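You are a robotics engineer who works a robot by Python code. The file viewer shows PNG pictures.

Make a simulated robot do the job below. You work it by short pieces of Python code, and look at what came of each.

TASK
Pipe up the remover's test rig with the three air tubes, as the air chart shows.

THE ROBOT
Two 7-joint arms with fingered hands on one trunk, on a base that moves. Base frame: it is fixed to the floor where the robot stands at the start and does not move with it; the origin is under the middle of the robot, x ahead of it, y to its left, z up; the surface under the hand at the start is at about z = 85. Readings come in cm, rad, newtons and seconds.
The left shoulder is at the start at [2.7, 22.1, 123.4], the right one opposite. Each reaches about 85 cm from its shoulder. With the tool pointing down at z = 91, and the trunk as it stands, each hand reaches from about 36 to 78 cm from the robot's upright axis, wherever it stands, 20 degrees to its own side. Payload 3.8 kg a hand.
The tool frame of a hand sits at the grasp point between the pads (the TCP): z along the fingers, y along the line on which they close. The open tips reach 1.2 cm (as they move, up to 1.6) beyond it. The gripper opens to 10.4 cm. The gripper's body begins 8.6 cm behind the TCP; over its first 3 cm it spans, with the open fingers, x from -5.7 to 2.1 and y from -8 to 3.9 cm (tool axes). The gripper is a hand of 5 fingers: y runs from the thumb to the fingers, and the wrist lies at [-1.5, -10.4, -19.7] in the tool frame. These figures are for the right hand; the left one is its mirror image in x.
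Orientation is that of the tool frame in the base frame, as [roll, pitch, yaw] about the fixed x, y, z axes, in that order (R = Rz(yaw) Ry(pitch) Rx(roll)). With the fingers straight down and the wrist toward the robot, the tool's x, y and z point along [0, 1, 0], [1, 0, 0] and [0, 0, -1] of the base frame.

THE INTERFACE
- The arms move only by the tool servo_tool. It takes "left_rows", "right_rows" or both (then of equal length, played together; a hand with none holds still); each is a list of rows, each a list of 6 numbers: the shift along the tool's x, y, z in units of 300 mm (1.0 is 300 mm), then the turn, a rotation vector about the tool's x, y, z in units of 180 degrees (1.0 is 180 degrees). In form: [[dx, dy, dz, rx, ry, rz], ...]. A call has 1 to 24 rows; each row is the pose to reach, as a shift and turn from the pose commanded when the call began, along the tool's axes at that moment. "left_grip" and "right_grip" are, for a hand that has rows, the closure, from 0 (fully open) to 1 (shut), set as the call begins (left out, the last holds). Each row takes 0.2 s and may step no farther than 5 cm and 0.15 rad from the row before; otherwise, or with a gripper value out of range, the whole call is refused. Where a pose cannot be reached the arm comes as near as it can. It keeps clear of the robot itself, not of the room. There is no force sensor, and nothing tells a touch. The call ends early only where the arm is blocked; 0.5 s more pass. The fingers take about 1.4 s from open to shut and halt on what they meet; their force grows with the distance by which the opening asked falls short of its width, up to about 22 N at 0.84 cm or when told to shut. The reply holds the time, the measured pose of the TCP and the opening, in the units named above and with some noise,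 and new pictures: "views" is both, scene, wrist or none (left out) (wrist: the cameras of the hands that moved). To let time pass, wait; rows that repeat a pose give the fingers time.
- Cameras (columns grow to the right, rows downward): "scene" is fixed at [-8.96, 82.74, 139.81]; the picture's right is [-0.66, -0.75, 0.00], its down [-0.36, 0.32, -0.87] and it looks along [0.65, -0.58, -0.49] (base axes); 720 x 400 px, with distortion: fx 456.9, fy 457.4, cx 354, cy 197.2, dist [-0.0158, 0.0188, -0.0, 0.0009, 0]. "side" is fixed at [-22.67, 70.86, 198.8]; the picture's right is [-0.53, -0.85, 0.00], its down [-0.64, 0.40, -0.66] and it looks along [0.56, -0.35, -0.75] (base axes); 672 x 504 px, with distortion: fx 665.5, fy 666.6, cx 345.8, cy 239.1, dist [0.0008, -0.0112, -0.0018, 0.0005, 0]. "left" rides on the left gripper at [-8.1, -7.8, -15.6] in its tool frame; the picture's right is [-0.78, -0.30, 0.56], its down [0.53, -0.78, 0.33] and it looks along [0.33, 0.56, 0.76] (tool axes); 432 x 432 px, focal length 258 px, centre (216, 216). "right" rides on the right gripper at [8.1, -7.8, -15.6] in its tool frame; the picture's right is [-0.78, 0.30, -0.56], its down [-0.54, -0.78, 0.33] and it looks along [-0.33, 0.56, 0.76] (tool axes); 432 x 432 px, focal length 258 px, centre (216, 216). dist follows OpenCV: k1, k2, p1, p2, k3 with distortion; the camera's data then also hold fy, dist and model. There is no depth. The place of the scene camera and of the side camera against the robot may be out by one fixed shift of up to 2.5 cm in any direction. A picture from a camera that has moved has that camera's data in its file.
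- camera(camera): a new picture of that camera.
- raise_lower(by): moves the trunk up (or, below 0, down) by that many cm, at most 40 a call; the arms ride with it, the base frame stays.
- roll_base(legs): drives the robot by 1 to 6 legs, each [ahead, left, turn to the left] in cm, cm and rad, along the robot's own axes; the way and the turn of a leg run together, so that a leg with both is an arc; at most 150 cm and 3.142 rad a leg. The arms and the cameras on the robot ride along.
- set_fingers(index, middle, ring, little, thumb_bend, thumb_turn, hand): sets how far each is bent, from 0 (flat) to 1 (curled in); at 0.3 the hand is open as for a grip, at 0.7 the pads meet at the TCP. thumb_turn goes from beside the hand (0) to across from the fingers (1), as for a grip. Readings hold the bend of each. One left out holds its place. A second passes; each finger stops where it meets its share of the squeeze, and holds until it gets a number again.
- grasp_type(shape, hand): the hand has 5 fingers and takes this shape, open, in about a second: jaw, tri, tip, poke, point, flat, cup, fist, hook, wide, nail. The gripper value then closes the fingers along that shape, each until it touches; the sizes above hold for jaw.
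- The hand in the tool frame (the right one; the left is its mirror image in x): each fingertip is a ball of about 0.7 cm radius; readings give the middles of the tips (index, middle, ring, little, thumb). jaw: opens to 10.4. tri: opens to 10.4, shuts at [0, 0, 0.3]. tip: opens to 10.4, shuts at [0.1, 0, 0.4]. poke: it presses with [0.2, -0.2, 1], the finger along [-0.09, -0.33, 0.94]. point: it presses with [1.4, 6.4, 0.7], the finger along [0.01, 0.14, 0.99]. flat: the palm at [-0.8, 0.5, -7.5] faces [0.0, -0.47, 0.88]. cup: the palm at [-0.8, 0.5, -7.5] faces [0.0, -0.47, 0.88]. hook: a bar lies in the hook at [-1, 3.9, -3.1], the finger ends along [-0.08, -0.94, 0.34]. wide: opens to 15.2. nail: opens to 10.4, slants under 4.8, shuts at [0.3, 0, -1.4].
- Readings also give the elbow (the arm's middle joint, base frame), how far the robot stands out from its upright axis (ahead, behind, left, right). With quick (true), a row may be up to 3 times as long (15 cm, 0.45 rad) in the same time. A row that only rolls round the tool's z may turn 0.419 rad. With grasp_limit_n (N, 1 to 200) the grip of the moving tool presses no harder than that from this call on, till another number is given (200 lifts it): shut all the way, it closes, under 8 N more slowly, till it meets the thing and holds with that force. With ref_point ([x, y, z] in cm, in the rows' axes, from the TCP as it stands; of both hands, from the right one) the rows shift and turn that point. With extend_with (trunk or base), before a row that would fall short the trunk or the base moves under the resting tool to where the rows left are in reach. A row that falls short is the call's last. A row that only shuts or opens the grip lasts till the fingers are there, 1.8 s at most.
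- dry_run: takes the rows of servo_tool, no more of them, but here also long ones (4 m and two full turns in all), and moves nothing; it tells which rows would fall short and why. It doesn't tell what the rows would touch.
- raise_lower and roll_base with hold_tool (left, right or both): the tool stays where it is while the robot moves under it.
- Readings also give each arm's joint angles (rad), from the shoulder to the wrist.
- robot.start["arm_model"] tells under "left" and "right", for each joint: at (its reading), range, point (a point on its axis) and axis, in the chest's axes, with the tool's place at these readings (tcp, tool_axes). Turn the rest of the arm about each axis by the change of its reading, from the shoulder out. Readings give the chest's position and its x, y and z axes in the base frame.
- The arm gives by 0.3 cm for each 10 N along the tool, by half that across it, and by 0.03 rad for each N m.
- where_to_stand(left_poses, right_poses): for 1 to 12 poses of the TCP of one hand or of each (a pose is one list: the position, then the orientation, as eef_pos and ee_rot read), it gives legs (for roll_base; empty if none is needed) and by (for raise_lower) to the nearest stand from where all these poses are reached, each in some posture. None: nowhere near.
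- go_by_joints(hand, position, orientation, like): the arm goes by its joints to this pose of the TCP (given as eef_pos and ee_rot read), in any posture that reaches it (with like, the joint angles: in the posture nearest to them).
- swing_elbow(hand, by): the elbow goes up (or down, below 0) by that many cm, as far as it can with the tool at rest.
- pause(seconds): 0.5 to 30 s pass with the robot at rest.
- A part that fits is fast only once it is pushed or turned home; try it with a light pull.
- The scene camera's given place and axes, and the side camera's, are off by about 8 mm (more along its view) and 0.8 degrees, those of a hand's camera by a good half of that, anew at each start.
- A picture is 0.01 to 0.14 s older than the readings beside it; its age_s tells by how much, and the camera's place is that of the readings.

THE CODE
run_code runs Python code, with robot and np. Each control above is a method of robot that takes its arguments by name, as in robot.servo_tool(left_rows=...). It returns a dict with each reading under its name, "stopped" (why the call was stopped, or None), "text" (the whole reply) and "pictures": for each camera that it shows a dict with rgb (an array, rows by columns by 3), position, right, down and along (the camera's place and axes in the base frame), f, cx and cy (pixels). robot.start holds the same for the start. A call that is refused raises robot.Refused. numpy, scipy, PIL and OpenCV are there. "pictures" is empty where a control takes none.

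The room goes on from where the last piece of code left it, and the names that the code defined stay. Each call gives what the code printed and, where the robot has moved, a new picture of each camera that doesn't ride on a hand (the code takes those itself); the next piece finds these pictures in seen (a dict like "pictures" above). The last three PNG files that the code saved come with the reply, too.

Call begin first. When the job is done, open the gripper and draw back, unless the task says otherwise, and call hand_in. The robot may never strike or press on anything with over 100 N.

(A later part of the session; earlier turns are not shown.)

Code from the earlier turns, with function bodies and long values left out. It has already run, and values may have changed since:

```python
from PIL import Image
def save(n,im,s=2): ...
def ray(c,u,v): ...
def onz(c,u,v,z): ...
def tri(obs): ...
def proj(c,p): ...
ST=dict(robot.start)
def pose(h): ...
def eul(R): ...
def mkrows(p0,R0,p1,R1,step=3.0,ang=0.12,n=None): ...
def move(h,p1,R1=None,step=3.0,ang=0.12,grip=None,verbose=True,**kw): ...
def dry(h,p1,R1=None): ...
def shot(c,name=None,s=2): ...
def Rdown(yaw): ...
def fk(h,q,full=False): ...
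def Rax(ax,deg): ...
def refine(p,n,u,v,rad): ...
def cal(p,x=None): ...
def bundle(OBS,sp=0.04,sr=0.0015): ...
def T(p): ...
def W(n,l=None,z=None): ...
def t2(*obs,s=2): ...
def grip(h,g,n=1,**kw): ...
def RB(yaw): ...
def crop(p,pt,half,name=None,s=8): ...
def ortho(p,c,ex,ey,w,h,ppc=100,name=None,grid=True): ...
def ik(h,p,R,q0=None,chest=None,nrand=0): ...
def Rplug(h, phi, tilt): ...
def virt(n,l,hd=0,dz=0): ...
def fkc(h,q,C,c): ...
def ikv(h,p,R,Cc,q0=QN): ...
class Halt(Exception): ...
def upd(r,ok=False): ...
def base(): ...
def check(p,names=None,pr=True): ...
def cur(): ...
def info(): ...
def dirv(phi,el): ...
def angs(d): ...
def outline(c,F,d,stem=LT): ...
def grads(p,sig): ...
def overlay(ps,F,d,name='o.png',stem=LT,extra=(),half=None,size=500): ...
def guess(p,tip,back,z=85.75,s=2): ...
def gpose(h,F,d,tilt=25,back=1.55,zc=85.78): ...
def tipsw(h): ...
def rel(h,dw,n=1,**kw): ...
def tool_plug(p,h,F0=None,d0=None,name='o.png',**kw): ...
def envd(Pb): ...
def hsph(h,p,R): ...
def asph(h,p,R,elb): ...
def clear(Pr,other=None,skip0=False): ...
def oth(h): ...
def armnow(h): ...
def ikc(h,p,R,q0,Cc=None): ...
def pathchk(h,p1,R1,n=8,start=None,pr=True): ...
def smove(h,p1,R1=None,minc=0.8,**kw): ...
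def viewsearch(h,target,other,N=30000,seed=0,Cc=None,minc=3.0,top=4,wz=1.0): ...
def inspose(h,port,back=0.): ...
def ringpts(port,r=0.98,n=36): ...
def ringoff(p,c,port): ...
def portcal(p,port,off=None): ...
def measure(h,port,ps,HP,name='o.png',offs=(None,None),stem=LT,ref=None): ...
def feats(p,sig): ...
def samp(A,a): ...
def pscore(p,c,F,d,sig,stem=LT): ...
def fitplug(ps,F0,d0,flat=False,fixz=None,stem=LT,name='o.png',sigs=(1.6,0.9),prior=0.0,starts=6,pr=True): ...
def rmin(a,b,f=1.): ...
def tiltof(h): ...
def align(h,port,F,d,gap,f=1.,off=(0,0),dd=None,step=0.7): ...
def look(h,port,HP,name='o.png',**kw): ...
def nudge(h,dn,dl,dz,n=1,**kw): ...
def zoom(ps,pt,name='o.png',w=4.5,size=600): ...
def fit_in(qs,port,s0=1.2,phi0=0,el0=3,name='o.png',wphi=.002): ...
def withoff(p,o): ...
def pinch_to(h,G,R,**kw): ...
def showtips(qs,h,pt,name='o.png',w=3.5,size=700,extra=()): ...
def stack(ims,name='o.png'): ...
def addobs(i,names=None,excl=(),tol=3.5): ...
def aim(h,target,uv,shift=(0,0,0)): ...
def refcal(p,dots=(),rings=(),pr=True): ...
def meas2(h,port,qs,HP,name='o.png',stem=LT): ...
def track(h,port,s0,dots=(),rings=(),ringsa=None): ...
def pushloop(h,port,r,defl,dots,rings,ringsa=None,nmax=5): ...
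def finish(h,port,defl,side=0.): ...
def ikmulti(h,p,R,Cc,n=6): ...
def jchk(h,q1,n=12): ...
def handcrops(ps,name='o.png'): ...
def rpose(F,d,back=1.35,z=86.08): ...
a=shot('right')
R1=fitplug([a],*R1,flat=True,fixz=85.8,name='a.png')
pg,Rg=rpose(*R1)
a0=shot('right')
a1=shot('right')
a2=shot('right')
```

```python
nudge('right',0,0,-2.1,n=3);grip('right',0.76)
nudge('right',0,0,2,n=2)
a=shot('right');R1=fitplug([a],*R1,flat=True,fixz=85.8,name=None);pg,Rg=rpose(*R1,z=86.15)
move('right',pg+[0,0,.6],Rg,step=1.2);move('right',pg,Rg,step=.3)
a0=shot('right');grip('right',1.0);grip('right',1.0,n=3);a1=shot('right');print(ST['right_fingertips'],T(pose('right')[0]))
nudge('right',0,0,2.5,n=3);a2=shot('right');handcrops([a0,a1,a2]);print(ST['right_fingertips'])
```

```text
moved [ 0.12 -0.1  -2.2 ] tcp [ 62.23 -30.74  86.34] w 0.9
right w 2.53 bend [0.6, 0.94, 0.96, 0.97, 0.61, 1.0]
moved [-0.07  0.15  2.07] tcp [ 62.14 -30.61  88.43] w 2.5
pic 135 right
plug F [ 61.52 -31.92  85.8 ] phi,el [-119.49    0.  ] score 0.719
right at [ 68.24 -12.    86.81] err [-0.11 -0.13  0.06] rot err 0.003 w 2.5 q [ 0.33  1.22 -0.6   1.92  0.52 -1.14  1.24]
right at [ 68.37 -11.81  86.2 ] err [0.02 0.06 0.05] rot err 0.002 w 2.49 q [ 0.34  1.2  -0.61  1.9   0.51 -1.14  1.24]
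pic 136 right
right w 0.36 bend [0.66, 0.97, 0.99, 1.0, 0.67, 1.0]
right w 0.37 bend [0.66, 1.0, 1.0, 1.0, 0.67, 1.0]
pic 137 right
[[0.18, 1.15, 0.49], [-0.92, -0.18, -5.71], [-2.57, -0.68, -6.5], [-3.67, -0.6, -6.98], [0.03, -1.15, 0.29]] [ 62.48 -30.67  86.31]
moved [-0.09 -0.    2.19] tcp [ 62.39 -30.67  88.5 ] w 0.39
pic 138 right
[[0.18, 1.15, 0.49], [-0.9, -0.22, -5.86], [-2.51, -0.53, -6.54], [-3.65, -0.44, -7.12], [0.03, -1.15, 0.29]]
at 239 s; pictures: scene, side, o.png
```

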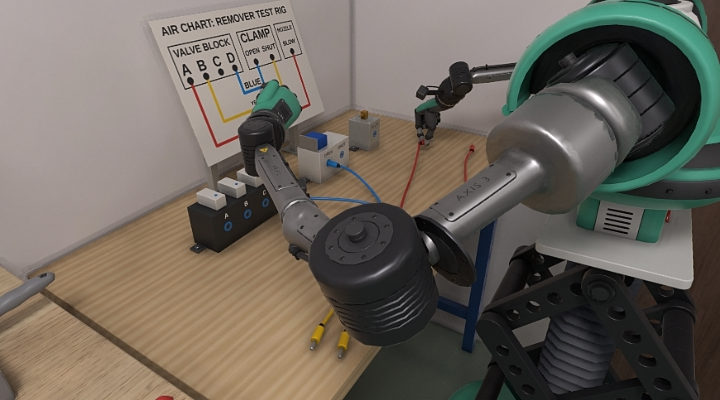

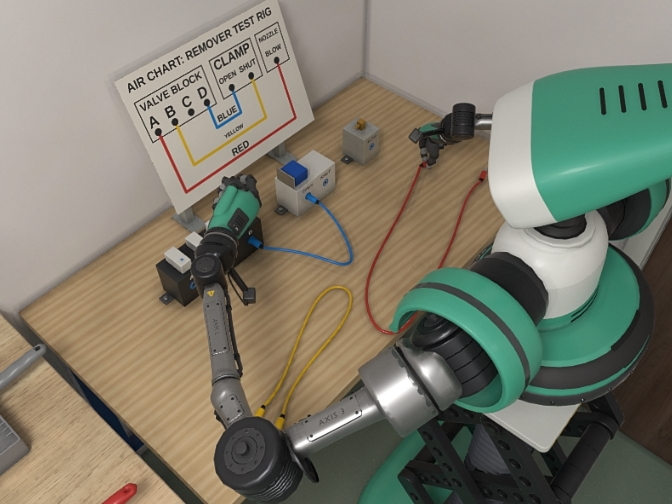

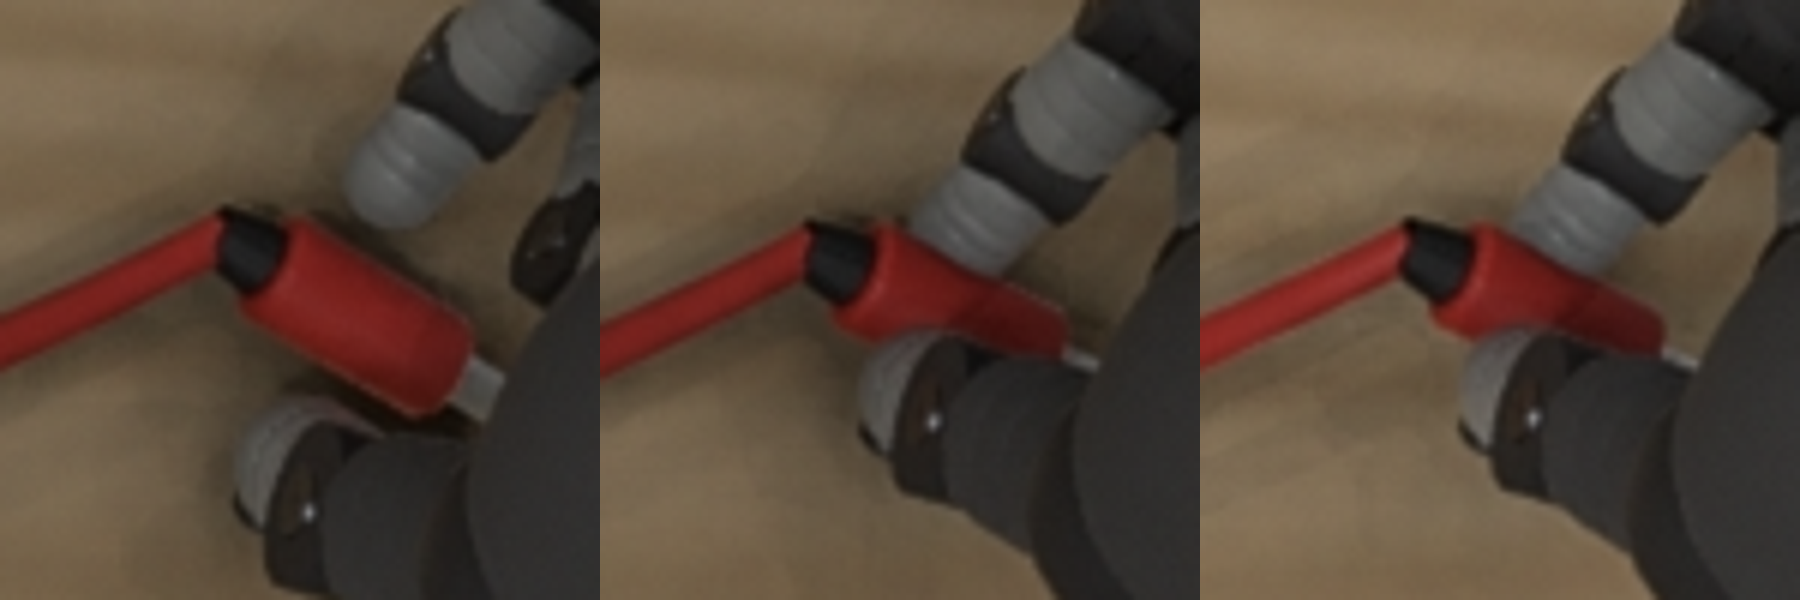

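```python
nudge('right',0,0,-2.1,n=3);grip('right',0.77)
nudge('right',0,0,1.5,n=2)
a=shot('right');R1=fitplug([a],*R1,flat=True,fixz=85.8,name=None);pg,Rg=rpose(*R1,z=86.1)
move('right',pg+[0,0,.5],Rg,step=1.2);move('right',pg,Rg,step=.3)
grip('right',1.0,grasp_limit_n=6);grip('right',1.0,n=3);a0=shot('right');print(ST['right_fingertips'],T(pose('right')[0]))
grip('right',1.0,n=2,grasp_limit_n=14);a1=shot('right');print(ST['right_fingertips'],T(pose('right')[0]))
nudge('right',0,0,2.5,n=3);a2=shot('right');handcrops([a0,a1,a2]);print(ST['right_fingertips'])
```

```text
moved [-0.02 -0.12 -2.04] tcp [ 62.36 -30.79  86.46] w 0.44
right w 2.56 bend [0.59, 0.95, 0.97, 0.97, 0.6, 1.0]
moved [-0.14  0.06  1.53] tcp [ 62.24 -30.75  87.99] w 2.51
pic 139 right
plug F [ 61.55 -31.75  85.8 ] phi,el [-124.19    0.  ] score 0.633
right at [ 68.46 -11.81  86.59] err [ 0.03 -0.09 -0.01] rot err 0.007 w 2.51 q [ 0.34  1.17 -0.59  1.9   0.48 -1.22  1.3 ]
right at [ 68.46 -11.57  86.3 ] err [0.03 0.15 0.2 ] rot err 0.006 w 2.55 q [ 0.34  1.16 -0.6   1.9   0.48 -1.21  1.29]
right w 1.05 bend [0.67, 0.98, 0.99, 1.0, 0.65, 1.0]
right w 1.05 bend [0.67, 1.0, 1.0, 1.0, 0.65, 1.0]
pic 140 right
[[0.08, 1.14, 0.4], [-0.82, -0.21, -5.84], [-2.48, -0.51, -6.52], [-3.7, -0.6, -6.98], [-0.03, -1.45, 0.3]] [ 62.48 -30.63  86.16]
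right w 1.06 bend [0.67, 1.0, 1.0, 1.0, 0.65, 1.0]
pic 141 right
[[0.05, 0.98, 0.42], [-0.82, -0.21, -5.84], [-2.5, -0.41, -6.57], [-3.7, -0.6, -6.98], [-0.02, -1.24, 0.27]] [ 62.49 -30.6   86.14]
moved [0.05 0.11 2.34] tcp [ 62.54 -30.49  88.48] w 1.01
pic 142 right
[[0.05, 0.98, 0.42], [-0.82, -0.21, -5.84], [-2.5, -0.41, -6.57], [-3.7, -0.6, -6.98], [-0.02, -1.24, 0.27]]
at 248 s; pictures: scene, side, o.png
```

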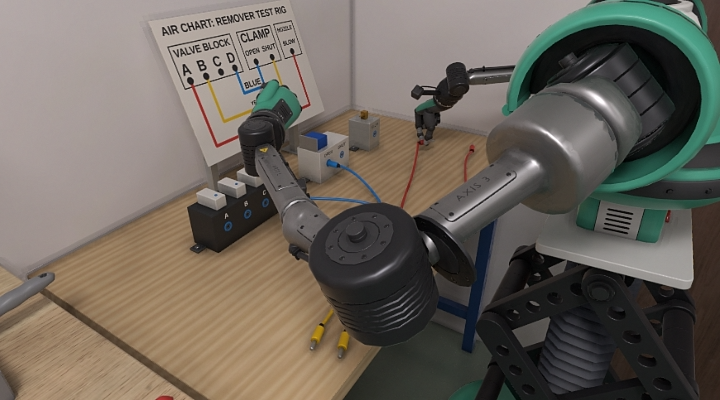

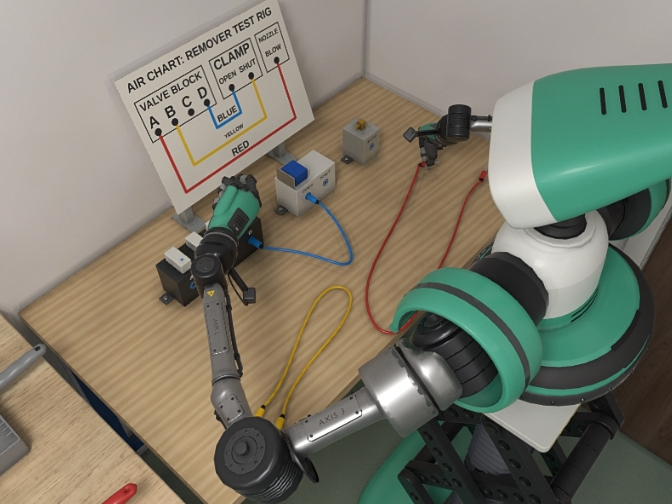

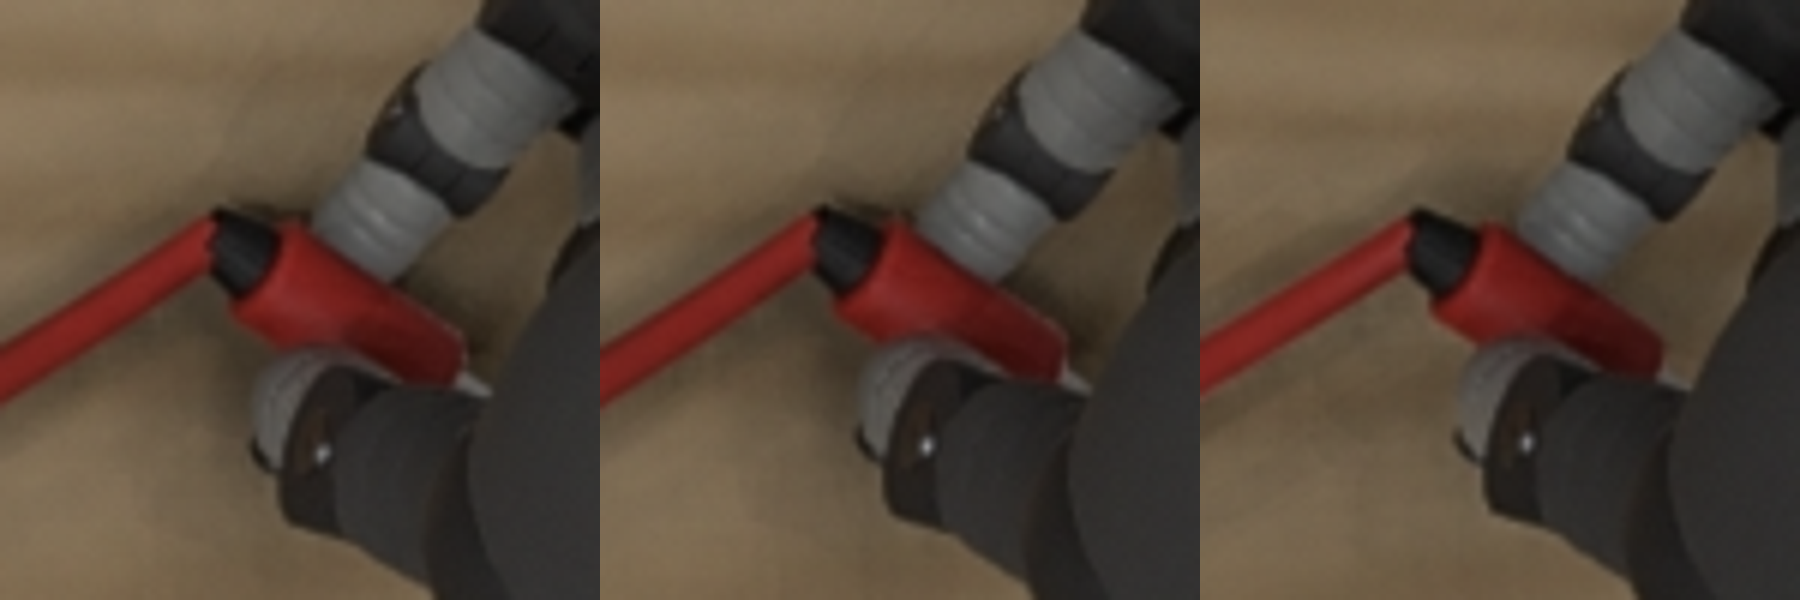

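```python
smove('right',W(66,-14,100),Rplug('right',115,0),step=2.5,ang=.12)
a0=shot('right');s0=shot('side')
r=upd(robot.roll_base(legs=[[0,17,0]]));print(base());info()
a1=shot('right','a.png');handcrops([a2,a0,a1])
```

```text
path right clear 5.1 table:0 @2 ik 0.00 q [ 0.76  0.99 -0.64  1.94  1.04 -1.23  0.26] elbow [ 30.83 -37.81 111.63]
right at [ 67.12   5.43 100.25] err [-0.14  0.16  0.25] rot err 0.005 w 1.01 q [ 0.77  0.99 -0.64  1.94  1.05 -1.23  0.26]
   tcp [ 65.91 -13.81 100.25] elbow [ 30.87 -37.62 111.76]
pic 143 right
pic 144 side
[14.8  24.53  0.33]
   left tcp [ 72.5   38.17 109.69] elbow [ 29.33  71.51 113.59] w 3.17
   right tcp [ 65.75   2.84 100.15] elbow [ 31.06 -20.92 111.95] w 1.01
pic 145 right
at 252 s; pictures: scene, side, a.png, o.png
```

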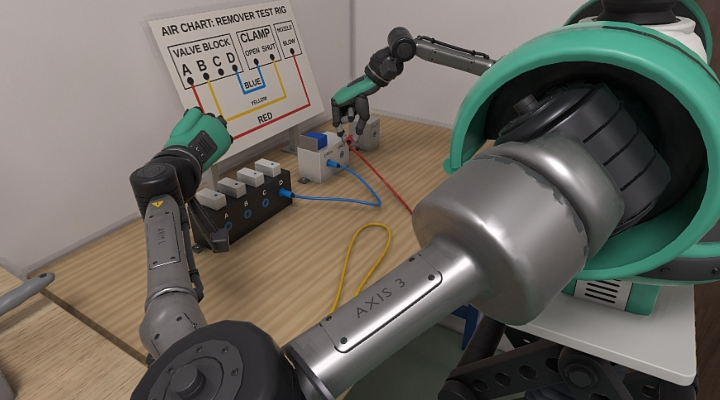

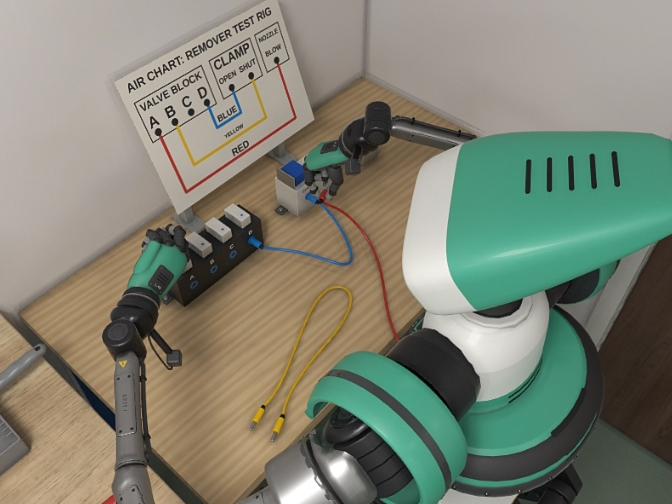

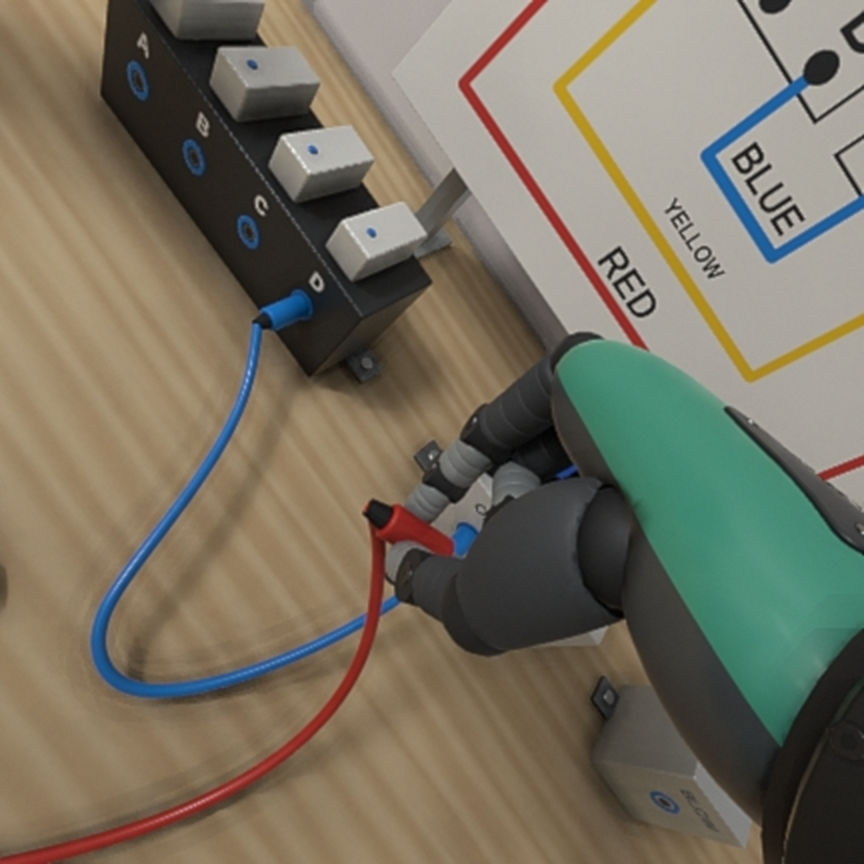

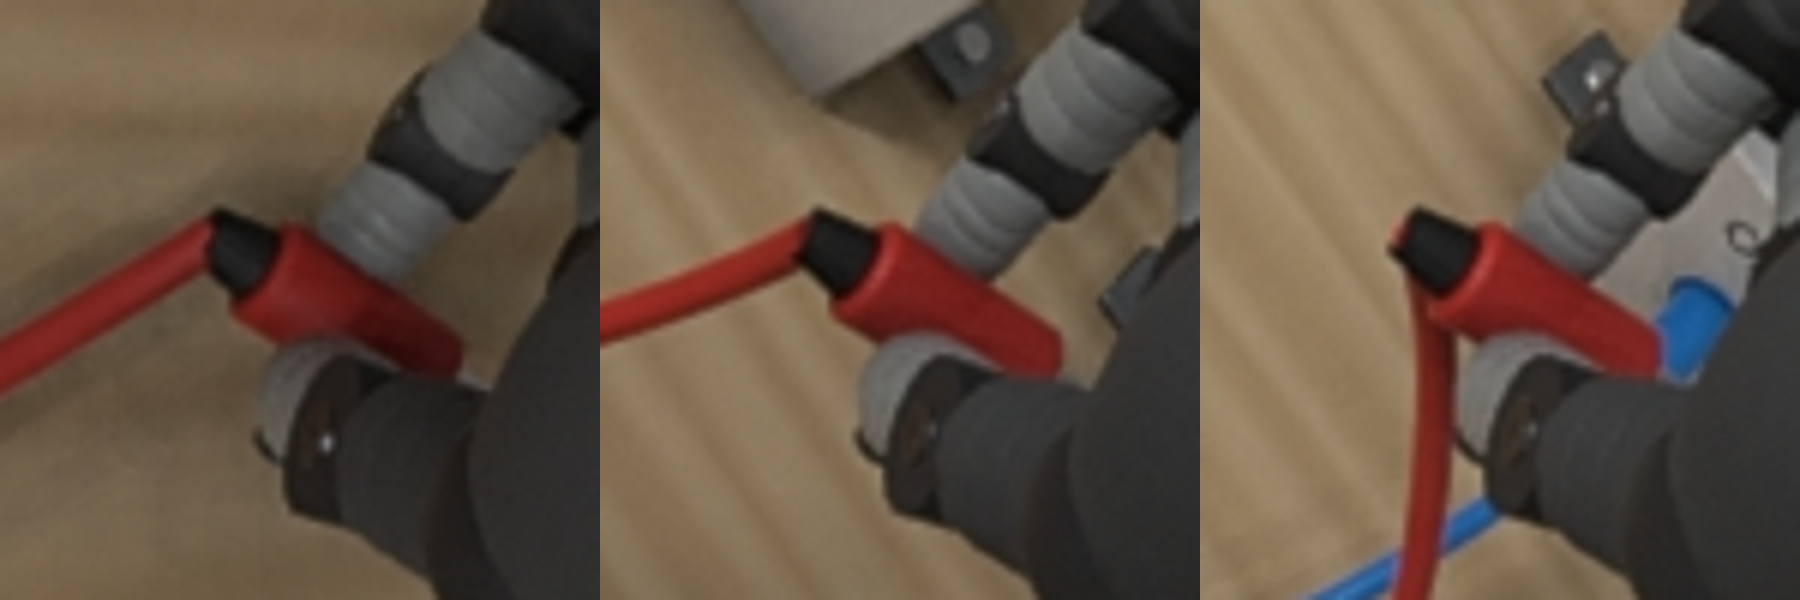

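```python
smove('right',W(68,8,101),Rplug('right',160,0),step=2.5,ang=.12)
r=upd(robot.roll_base(legs=[[0,16,0]]));print(base());info()
a1=shot('right','a.png');print(clear(armnow('left')))
```

```text
path right clear 8.3 clamp:0 @2 ik 0.00 q [ 0.97  0.73 -0.7   1.54  1.46 -1.4  -0.67] elbow [ 37.21 -15.55 111.27]
right at [ 62.92  27.21 101.16] err [-0.03  0.27  0.16] rot err 0.005 w 1.01 q [ 0.98  0.73 -0.7   1.54  1.46 -1.41 -0.66]
   tcp [ 68.05   8.27 101.16] elbow [ 37.14 -15.35 111.44]
[14.58 40.78  0.16]
   left tcp [ 72.49  54.36 109.59] elbow [ 29.66  87.55 113.32] w 3.17
   right tcp [ 67.81  24.35 101.24] elbow [ 36.79   0.67 111.38] w 1.02
pic 146 right
(np.float64(0.619015760960778), 'nbitems:5')
at 257 s; pictures: scene, side, a.png
```

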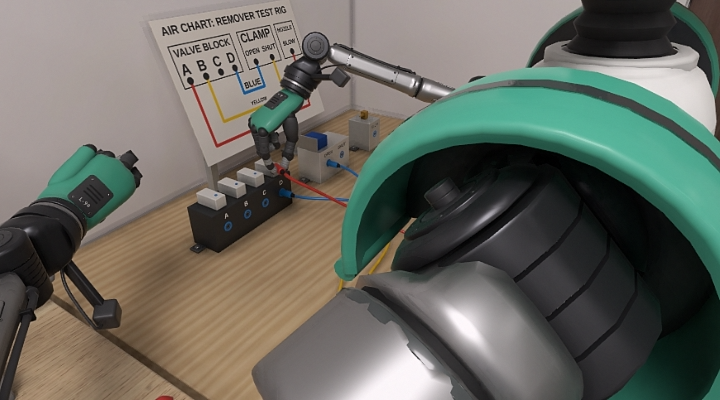

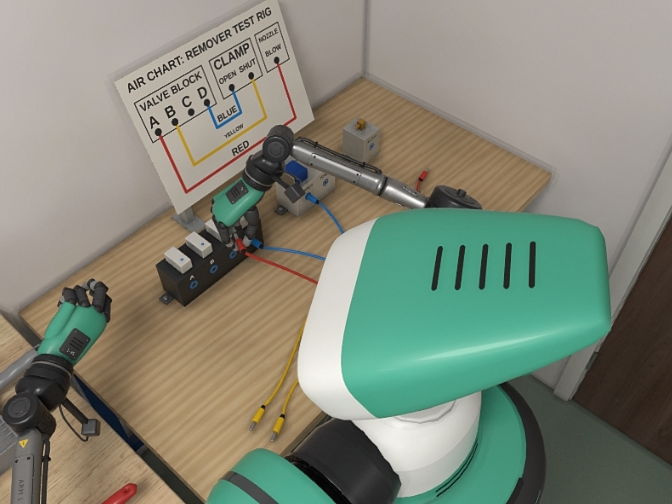

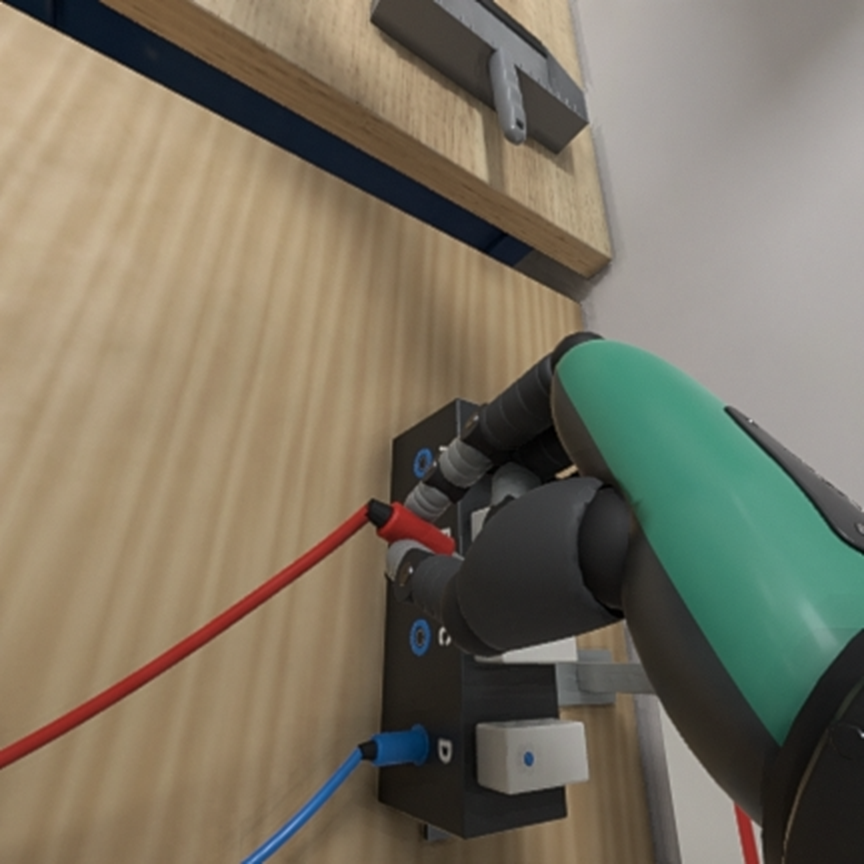

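```python
smove('right',W(66,33,93),Rplug('right',185,0),step=2.5,ang=.12)
move('right',W(66,33,86.45),Rplug('right',185,0),step=1.2)
a0=shot('right')
grip('right',0.72,grasp_limit_n=200)
nudge('right',0,0,7,n=4)
a=shot('right','a.png')
```

```text
path right clear 4.0 valve:1 @8 ik 0.00 q [ 0.97  0.49 -0.84  1.34  1.49 -1.43 -1.07] elbow [ 39.81   6.92 108.65]
right at [54.   50.29 93.02] err [ 0.06 -0.06  0.02] rot err 0.002 w 1.02 q [ 0.97  0.48 -0.84  1.33  1.48 -1.44 -1.07]
   tcp [66.04 32.93 93.02] elbow [ 39.65   7.07 108.58]
right at [53.94 50.47 86.32] err [-0.    0.12 -0.13] rot err 0.002 w 1.02 q [ 0.9   0.44 -0.86  1.23  1.44 -1.35 -1.19]
pic 147 right
right w 3.16 bend [0.58, 0.94, 0.96, 0.97, 0.58, 1.0]
moved [-0.09 -0.15  7.01] tcp [65.98 32.94 93.37] w 3.18
pic 148 right
at 264 s; pictures: scene, side, a.png
```

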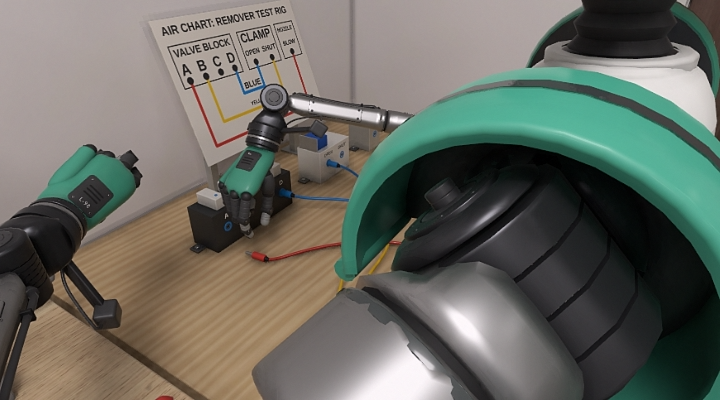

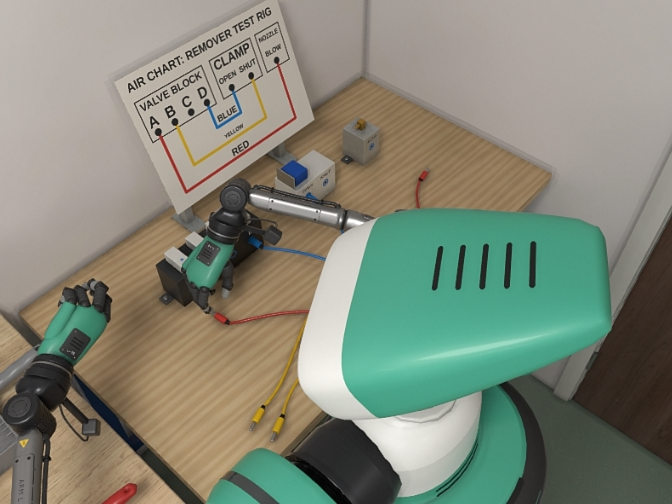

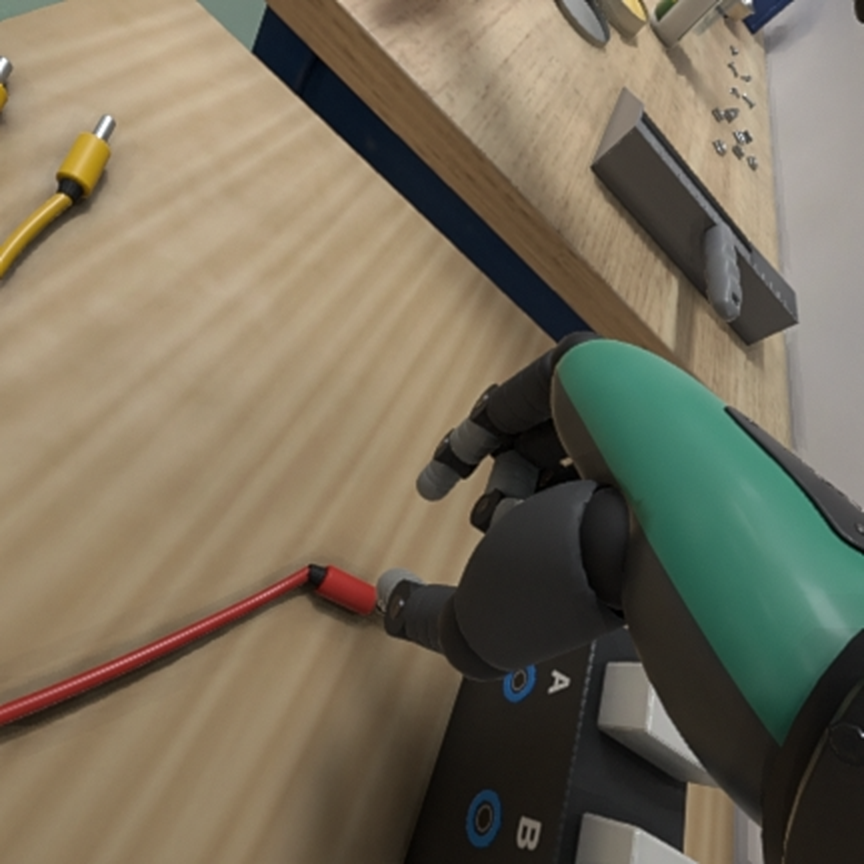

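```python
smove('right',W(60,22,102),Rplug('right',110,0))
a=shot('right','a.png')
smove('right',W(52,8,100),Rplug('right',85,-10))
b=shot('right','b.png')
```

```text
path right clear 5.3 valve:1 @1 ik 0.00 q [ 0.67  1.02 -0.57  2.2   0.94 -1.36  0.52] elbow [ 28.99  -5.47 111.36]
right at [ 51.4   38.02 102.12] err [ 0.09 -0.08  0.12] rot err 0.009 w 3.18 q [ 0.68  1.04 -0.58  2.21  0.95 -1.34  0.53]
   tcp [ 60.07  21.9  102.12] elbow [ 29.01  -5.93 111.3 ]
pic 149 right
path right clear 14.0 table:0 @7 ik 0.00 q [ 0.45  1.77 -0.59  2.48  0.85 -1.1   1.11] elbow [ 18.13 -10.43 128.22]
right at [47.42 22.38 99.97] err [-0.18 -0.03 -0.03] rot err 0.004 w 3.18 q [ 0.43  1.76 -0.58  2.48  0.83 -1.1   1.12]
   tcp [51.82  8.03 99.97] elbow [ 18.18 -10.65 128.53]
pic 150 right
at 268 s; pictures: scene, side, a.png, b.png
```

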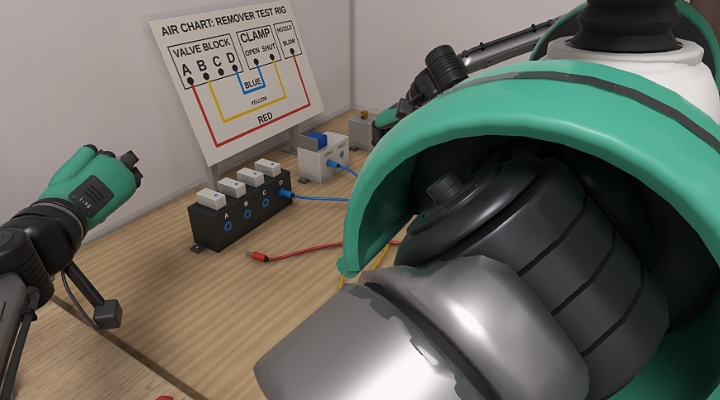

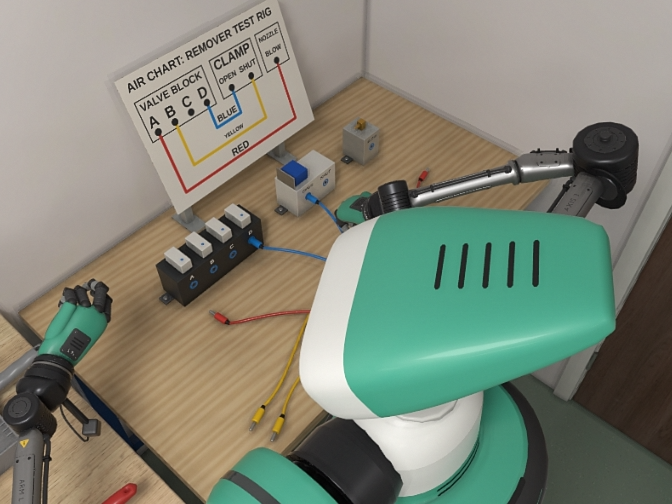

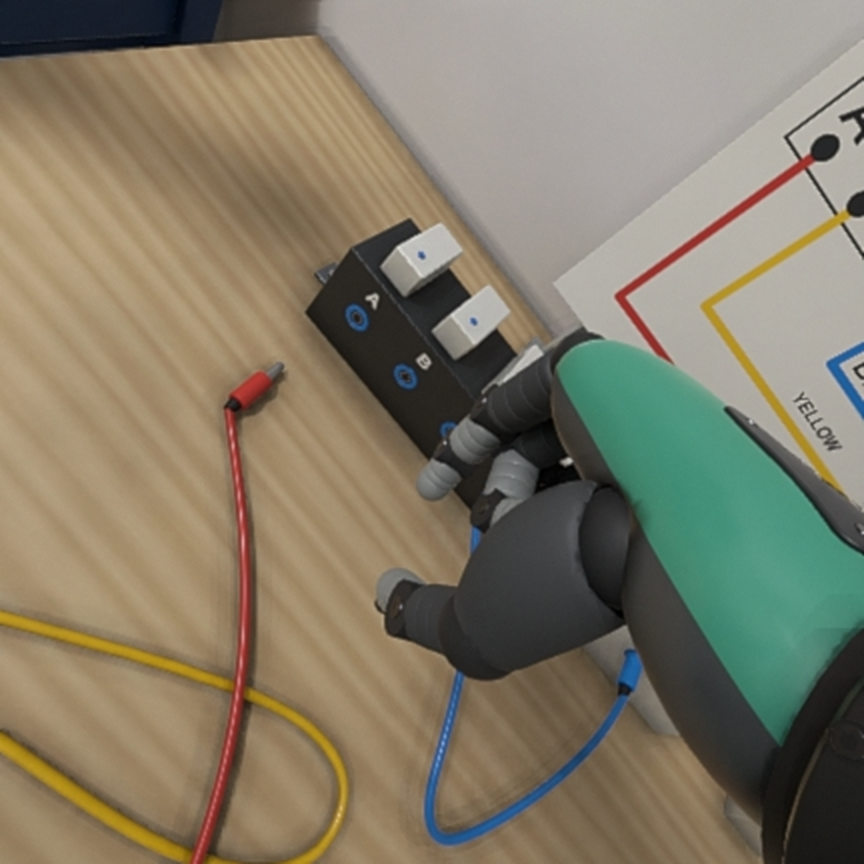

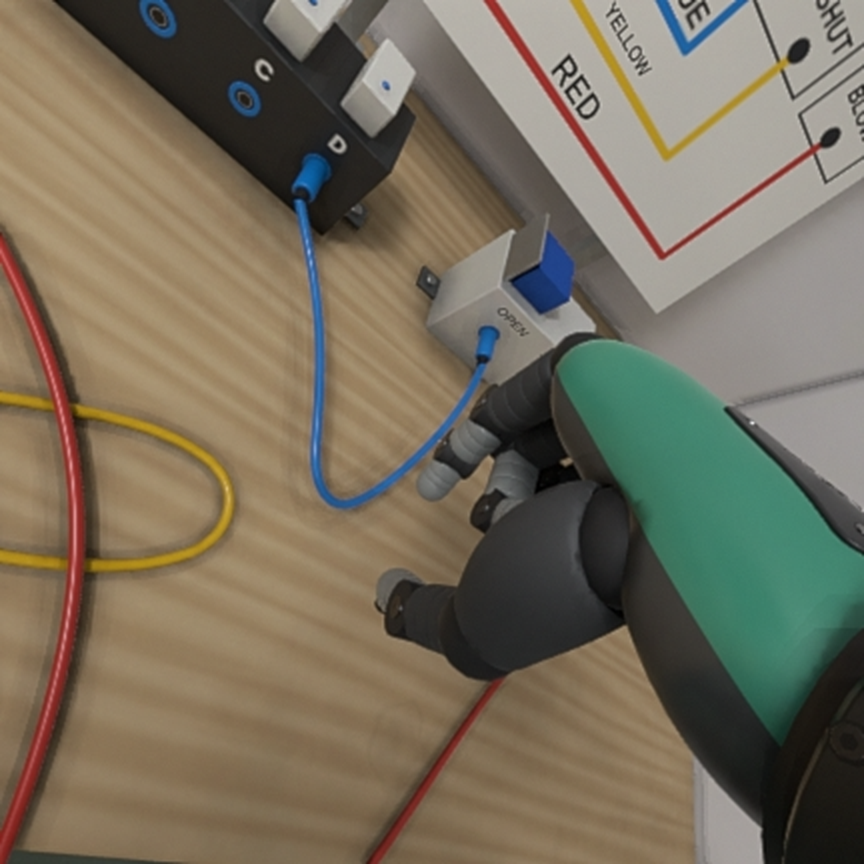

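```python
smove('right',W(58,22,102),Rplug('right',100,0))
upd(robot.swing_elbow(hand='right',by=-8));info()
nudge('left',4,2,9,n=4)
r=upd(robot.roll_base(legs=[[-7,0,0]]));print(base());info()
COL='yellow'
smove('right',W(47,37,94),Rplug('right',100,10))
a=shot('right','a.png')
```

```text
path right clear 14.2 table:0 @2 ik 0.00 q [ 0.69  1.06 -0.64  2.3   0.84 -1.42  0.78] elbow [ 28.5   -6.18 112.47]
right at [ 49.51  37.7  101.77] err [ 0.12  0.17 -0.23] rot err 0.008 w 3.18 q [ 0.65  1.03 -0.59  2.29  0.82 -1.45  0.76]
   tcp [ 58.16  22.13 101.77] elbow [ 28.76  -5.71 111.56]
   left tcp [ 72.49  54.07 109.57] elbow [ 29.71  87.31 113.14] w 3.17
   right tcp [ 58.24  22.05 101.81] elbow [ 27.8    0.19 103.58] w 3.18
moved [3.99 2.08 9.14] tcp [ 76.48  56.15 118.71] w 3.17
[ 7.32 40.61  0.33]
   left tcp [ 69.59  56.1  118.6 ] elbow [ 25.35  86.78 117.55] w 3.17
   right tcp [ 51.23  22.03 101.89] elbow [ 20.99  -0.08 103.2 ] w 3.18
path right clear 8.7 table:0 @7 ik 0.00 q [ 0.33  0.46 -0.65  2.28  0.29 -1.54  0.77] elbow [19.7   7.16 98.1 ]
right at [34.42 48.8  93.92] err [-0.17 -0.   -0.08] rot err 0.004 w 3.18 q [ 0.32  0.46 -0.66  2.28  0.28 -1.54  0.77]
   tcp [46.84 37.05 93.92] elbow [19.81  7.3  97.97]
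pic 151 right
at 276 s; pictures: scene, side, a.png
```

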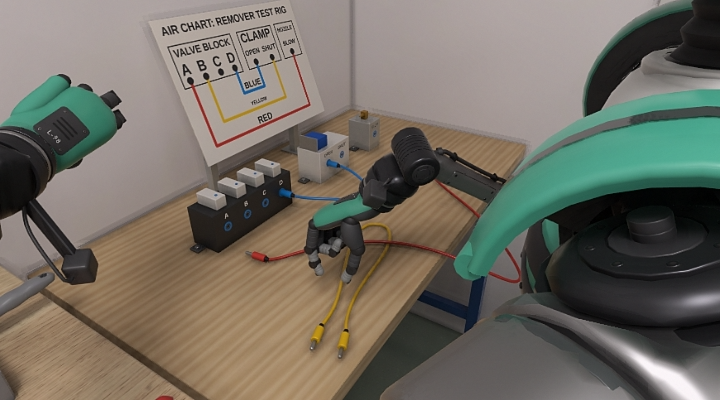

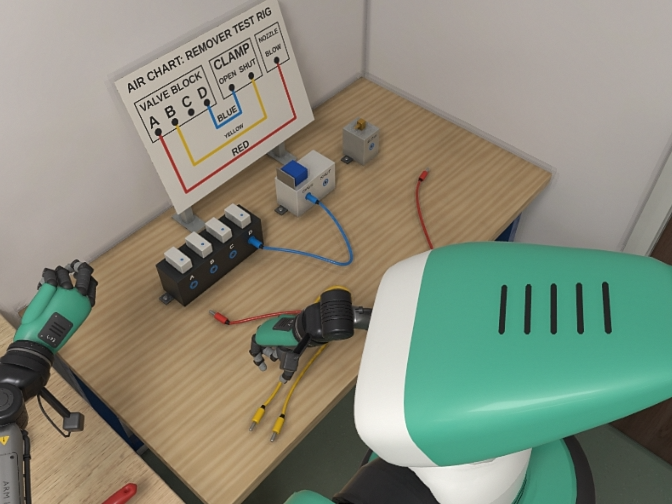

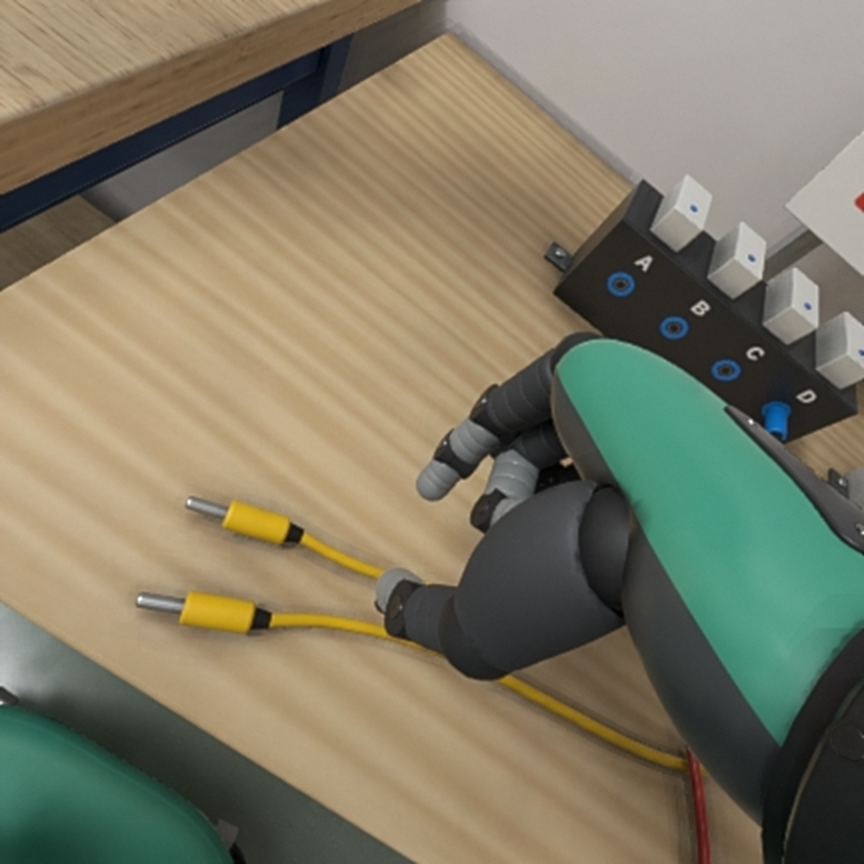

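```python
def pick(h,Fd,tilt,back=1.45,g=0.77,n2=14,zc=85.78,lift=2.5,phi=None):
    grip(h,g,grasp_limit_n=200)
    pg,Rg=gpose(h,*Fd,tilt=tilt,back=back,zc=zc)
    smove(h,pg+[0,0,2.2],Rg,step=2,ang=.1,minc=.5)
    a=shot(h);Fd=fitplug([a],*Fd,flat=True,fixz=85.8,name='f.png',starts=3);pg,Rg=gpose(h,*Fd,tilt=tilt,back=back,zc=zc)
    move(h,pg+[0,0,.5],Rg,step=1.0);move(h,pg,Rg,step=.3)
    a0=shot(h)
    grip(h,1.0,grasp_limit_n=6);grip(h,1.0,n=2)
    grip(h,1.0,n=2,grasp_limit_n=n2);a1=shot(h);print(ST[h+'_fingertips'],T(pose(h)[0]))
    nudge(h,0,0,lift,n=3);a2=shot(h);handcrops([a0,a1,a2]);return Fd
Y1=fitplug([a],*guess(a,(186,501),(303,536),z=85.8),flat=True,fixz=85.8,name=None)
Y1=pick('right',Y1,10,lift=1.2)
```

```text
plug F [45.67 43.44 85.8 ] phi,el [107.82   0.  ] score 0.729
right w 2.29 bend [0.61, 0.93, 0.95, 0.96, 0.62, 1.0]
path right clear 2.7 table:0 @7 ik 0.00 q [ 0.31  0.4  -0.79  2.13  0.23 -1.36  0.7 ] elbow [19.12  8.96 97.18]
right at [32.45 53.3  88.47] err [ 0.11 -0.05  0.17] rot err 0.003 w 2.38 q [ 0.3   0.41 -0.79  2.13  0.23 -1.36  0.7 ]
   tcp [46.22 41.92 88.47] elbow [19.34  8.98 97.02]
pic 152 right
plug F [45.69 43.69 85.8 ] phi,el [108.05   0.  ] score 0.679
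right at [32.18 53.63 86.47] err [-0.11  0.03 -0.13] rot err 0.001 w 2.38 q [ 0.28  0.4  -0.81  2.09  0.2  -1.31  0.7 ]
right at [32.3  53.55 86.24] err [ 0.01 -0.05  0.14] rot err 0.001 w 2.47 q [ 0.28  0.4  -0.81  2.08  0.2  -1.3   0.7 ]
pic 153 right
right w 0.72 bend [0.66, 0.95, 0.98, 0.99, 0.67, 1.0]
right w 0.7 bend [0.66, 1.0, 1.0, 1.0, 0.67, 1.0]
right w 0.74 bend [0.67, 1.0, 1.0, 1.0, 0.67, 1.0]
pic 154 right
[[0.17, 0.94, 0.4], [-0.91, -0.16, -5.8], [-2.5, -0.37, -6.5], [-3.72, -0.62, -7.01], [0.14, -1.11, 0.32]] [46.12 42.21 86.23]
moved [ 0.14 -0.17  0.99] tcp [46.26 42.05 87.22] w 0.71
pic 155 right
at 284 s; pictures: scene, side, f.png, o.png
```

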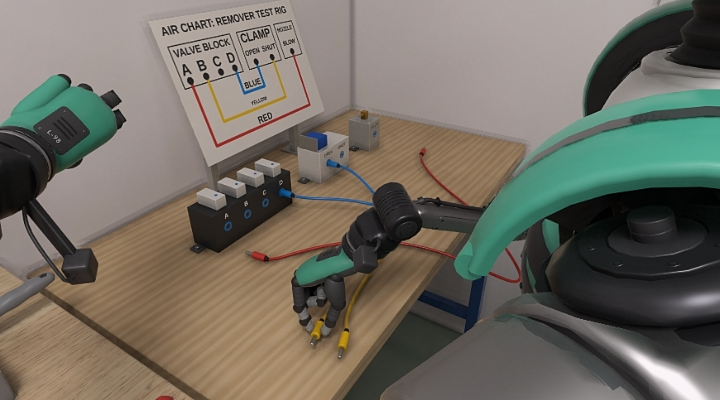

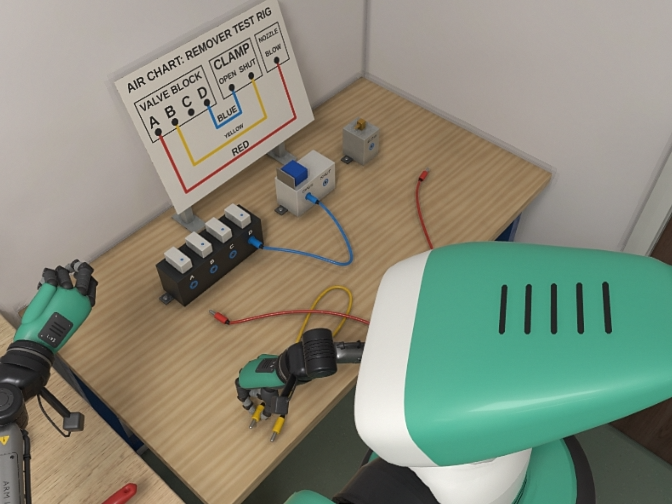

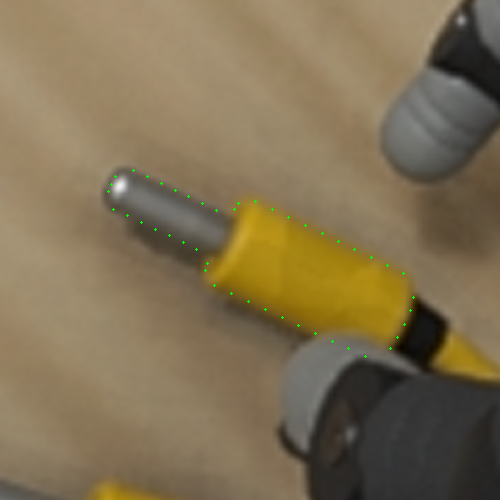

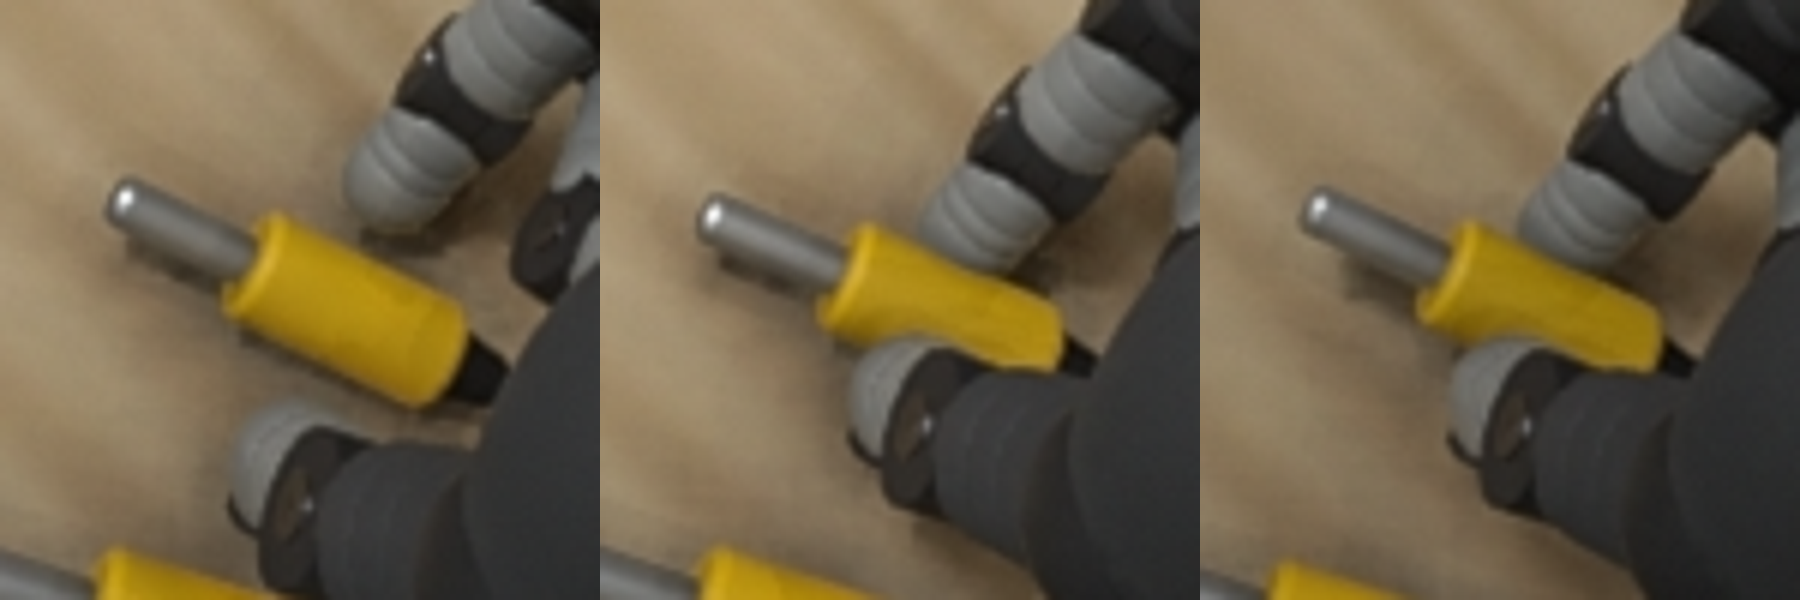

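```python
smove('right',W(52,53.5,87.8),Rplug('right',85,10),step=1.5,minc=.3)
a=shot('right','a.png');s=shot('side');sc=shot('scene')
Image.fromarray(s['rgb']).crop((190,250,400,480)).resize((840,920),Image.BICUBIC).save('b.png')
```

```text
path right clear 1.0 table:0 @2 ik 0.00 q [ 0.47 -0.09 -0.92  1.63 -0.2  -1.48  1.08] elbow [23.5  23.34 97.67]
right at [34.67 66.28 87.74] err [-0.04  0.24 -0.06] rot err 0.006 w 0.71 q [ 0.53 -0.04 -0.98  1.63 -0.13 -1.49  1.14]
   tcp [52.03 53.74 87.74] elbow [25.06 22.19 98.54]
pic 156 right
pic 157 side
pic 158 scene
at 288 s; pictures: scene, side, a.png, b.png
```

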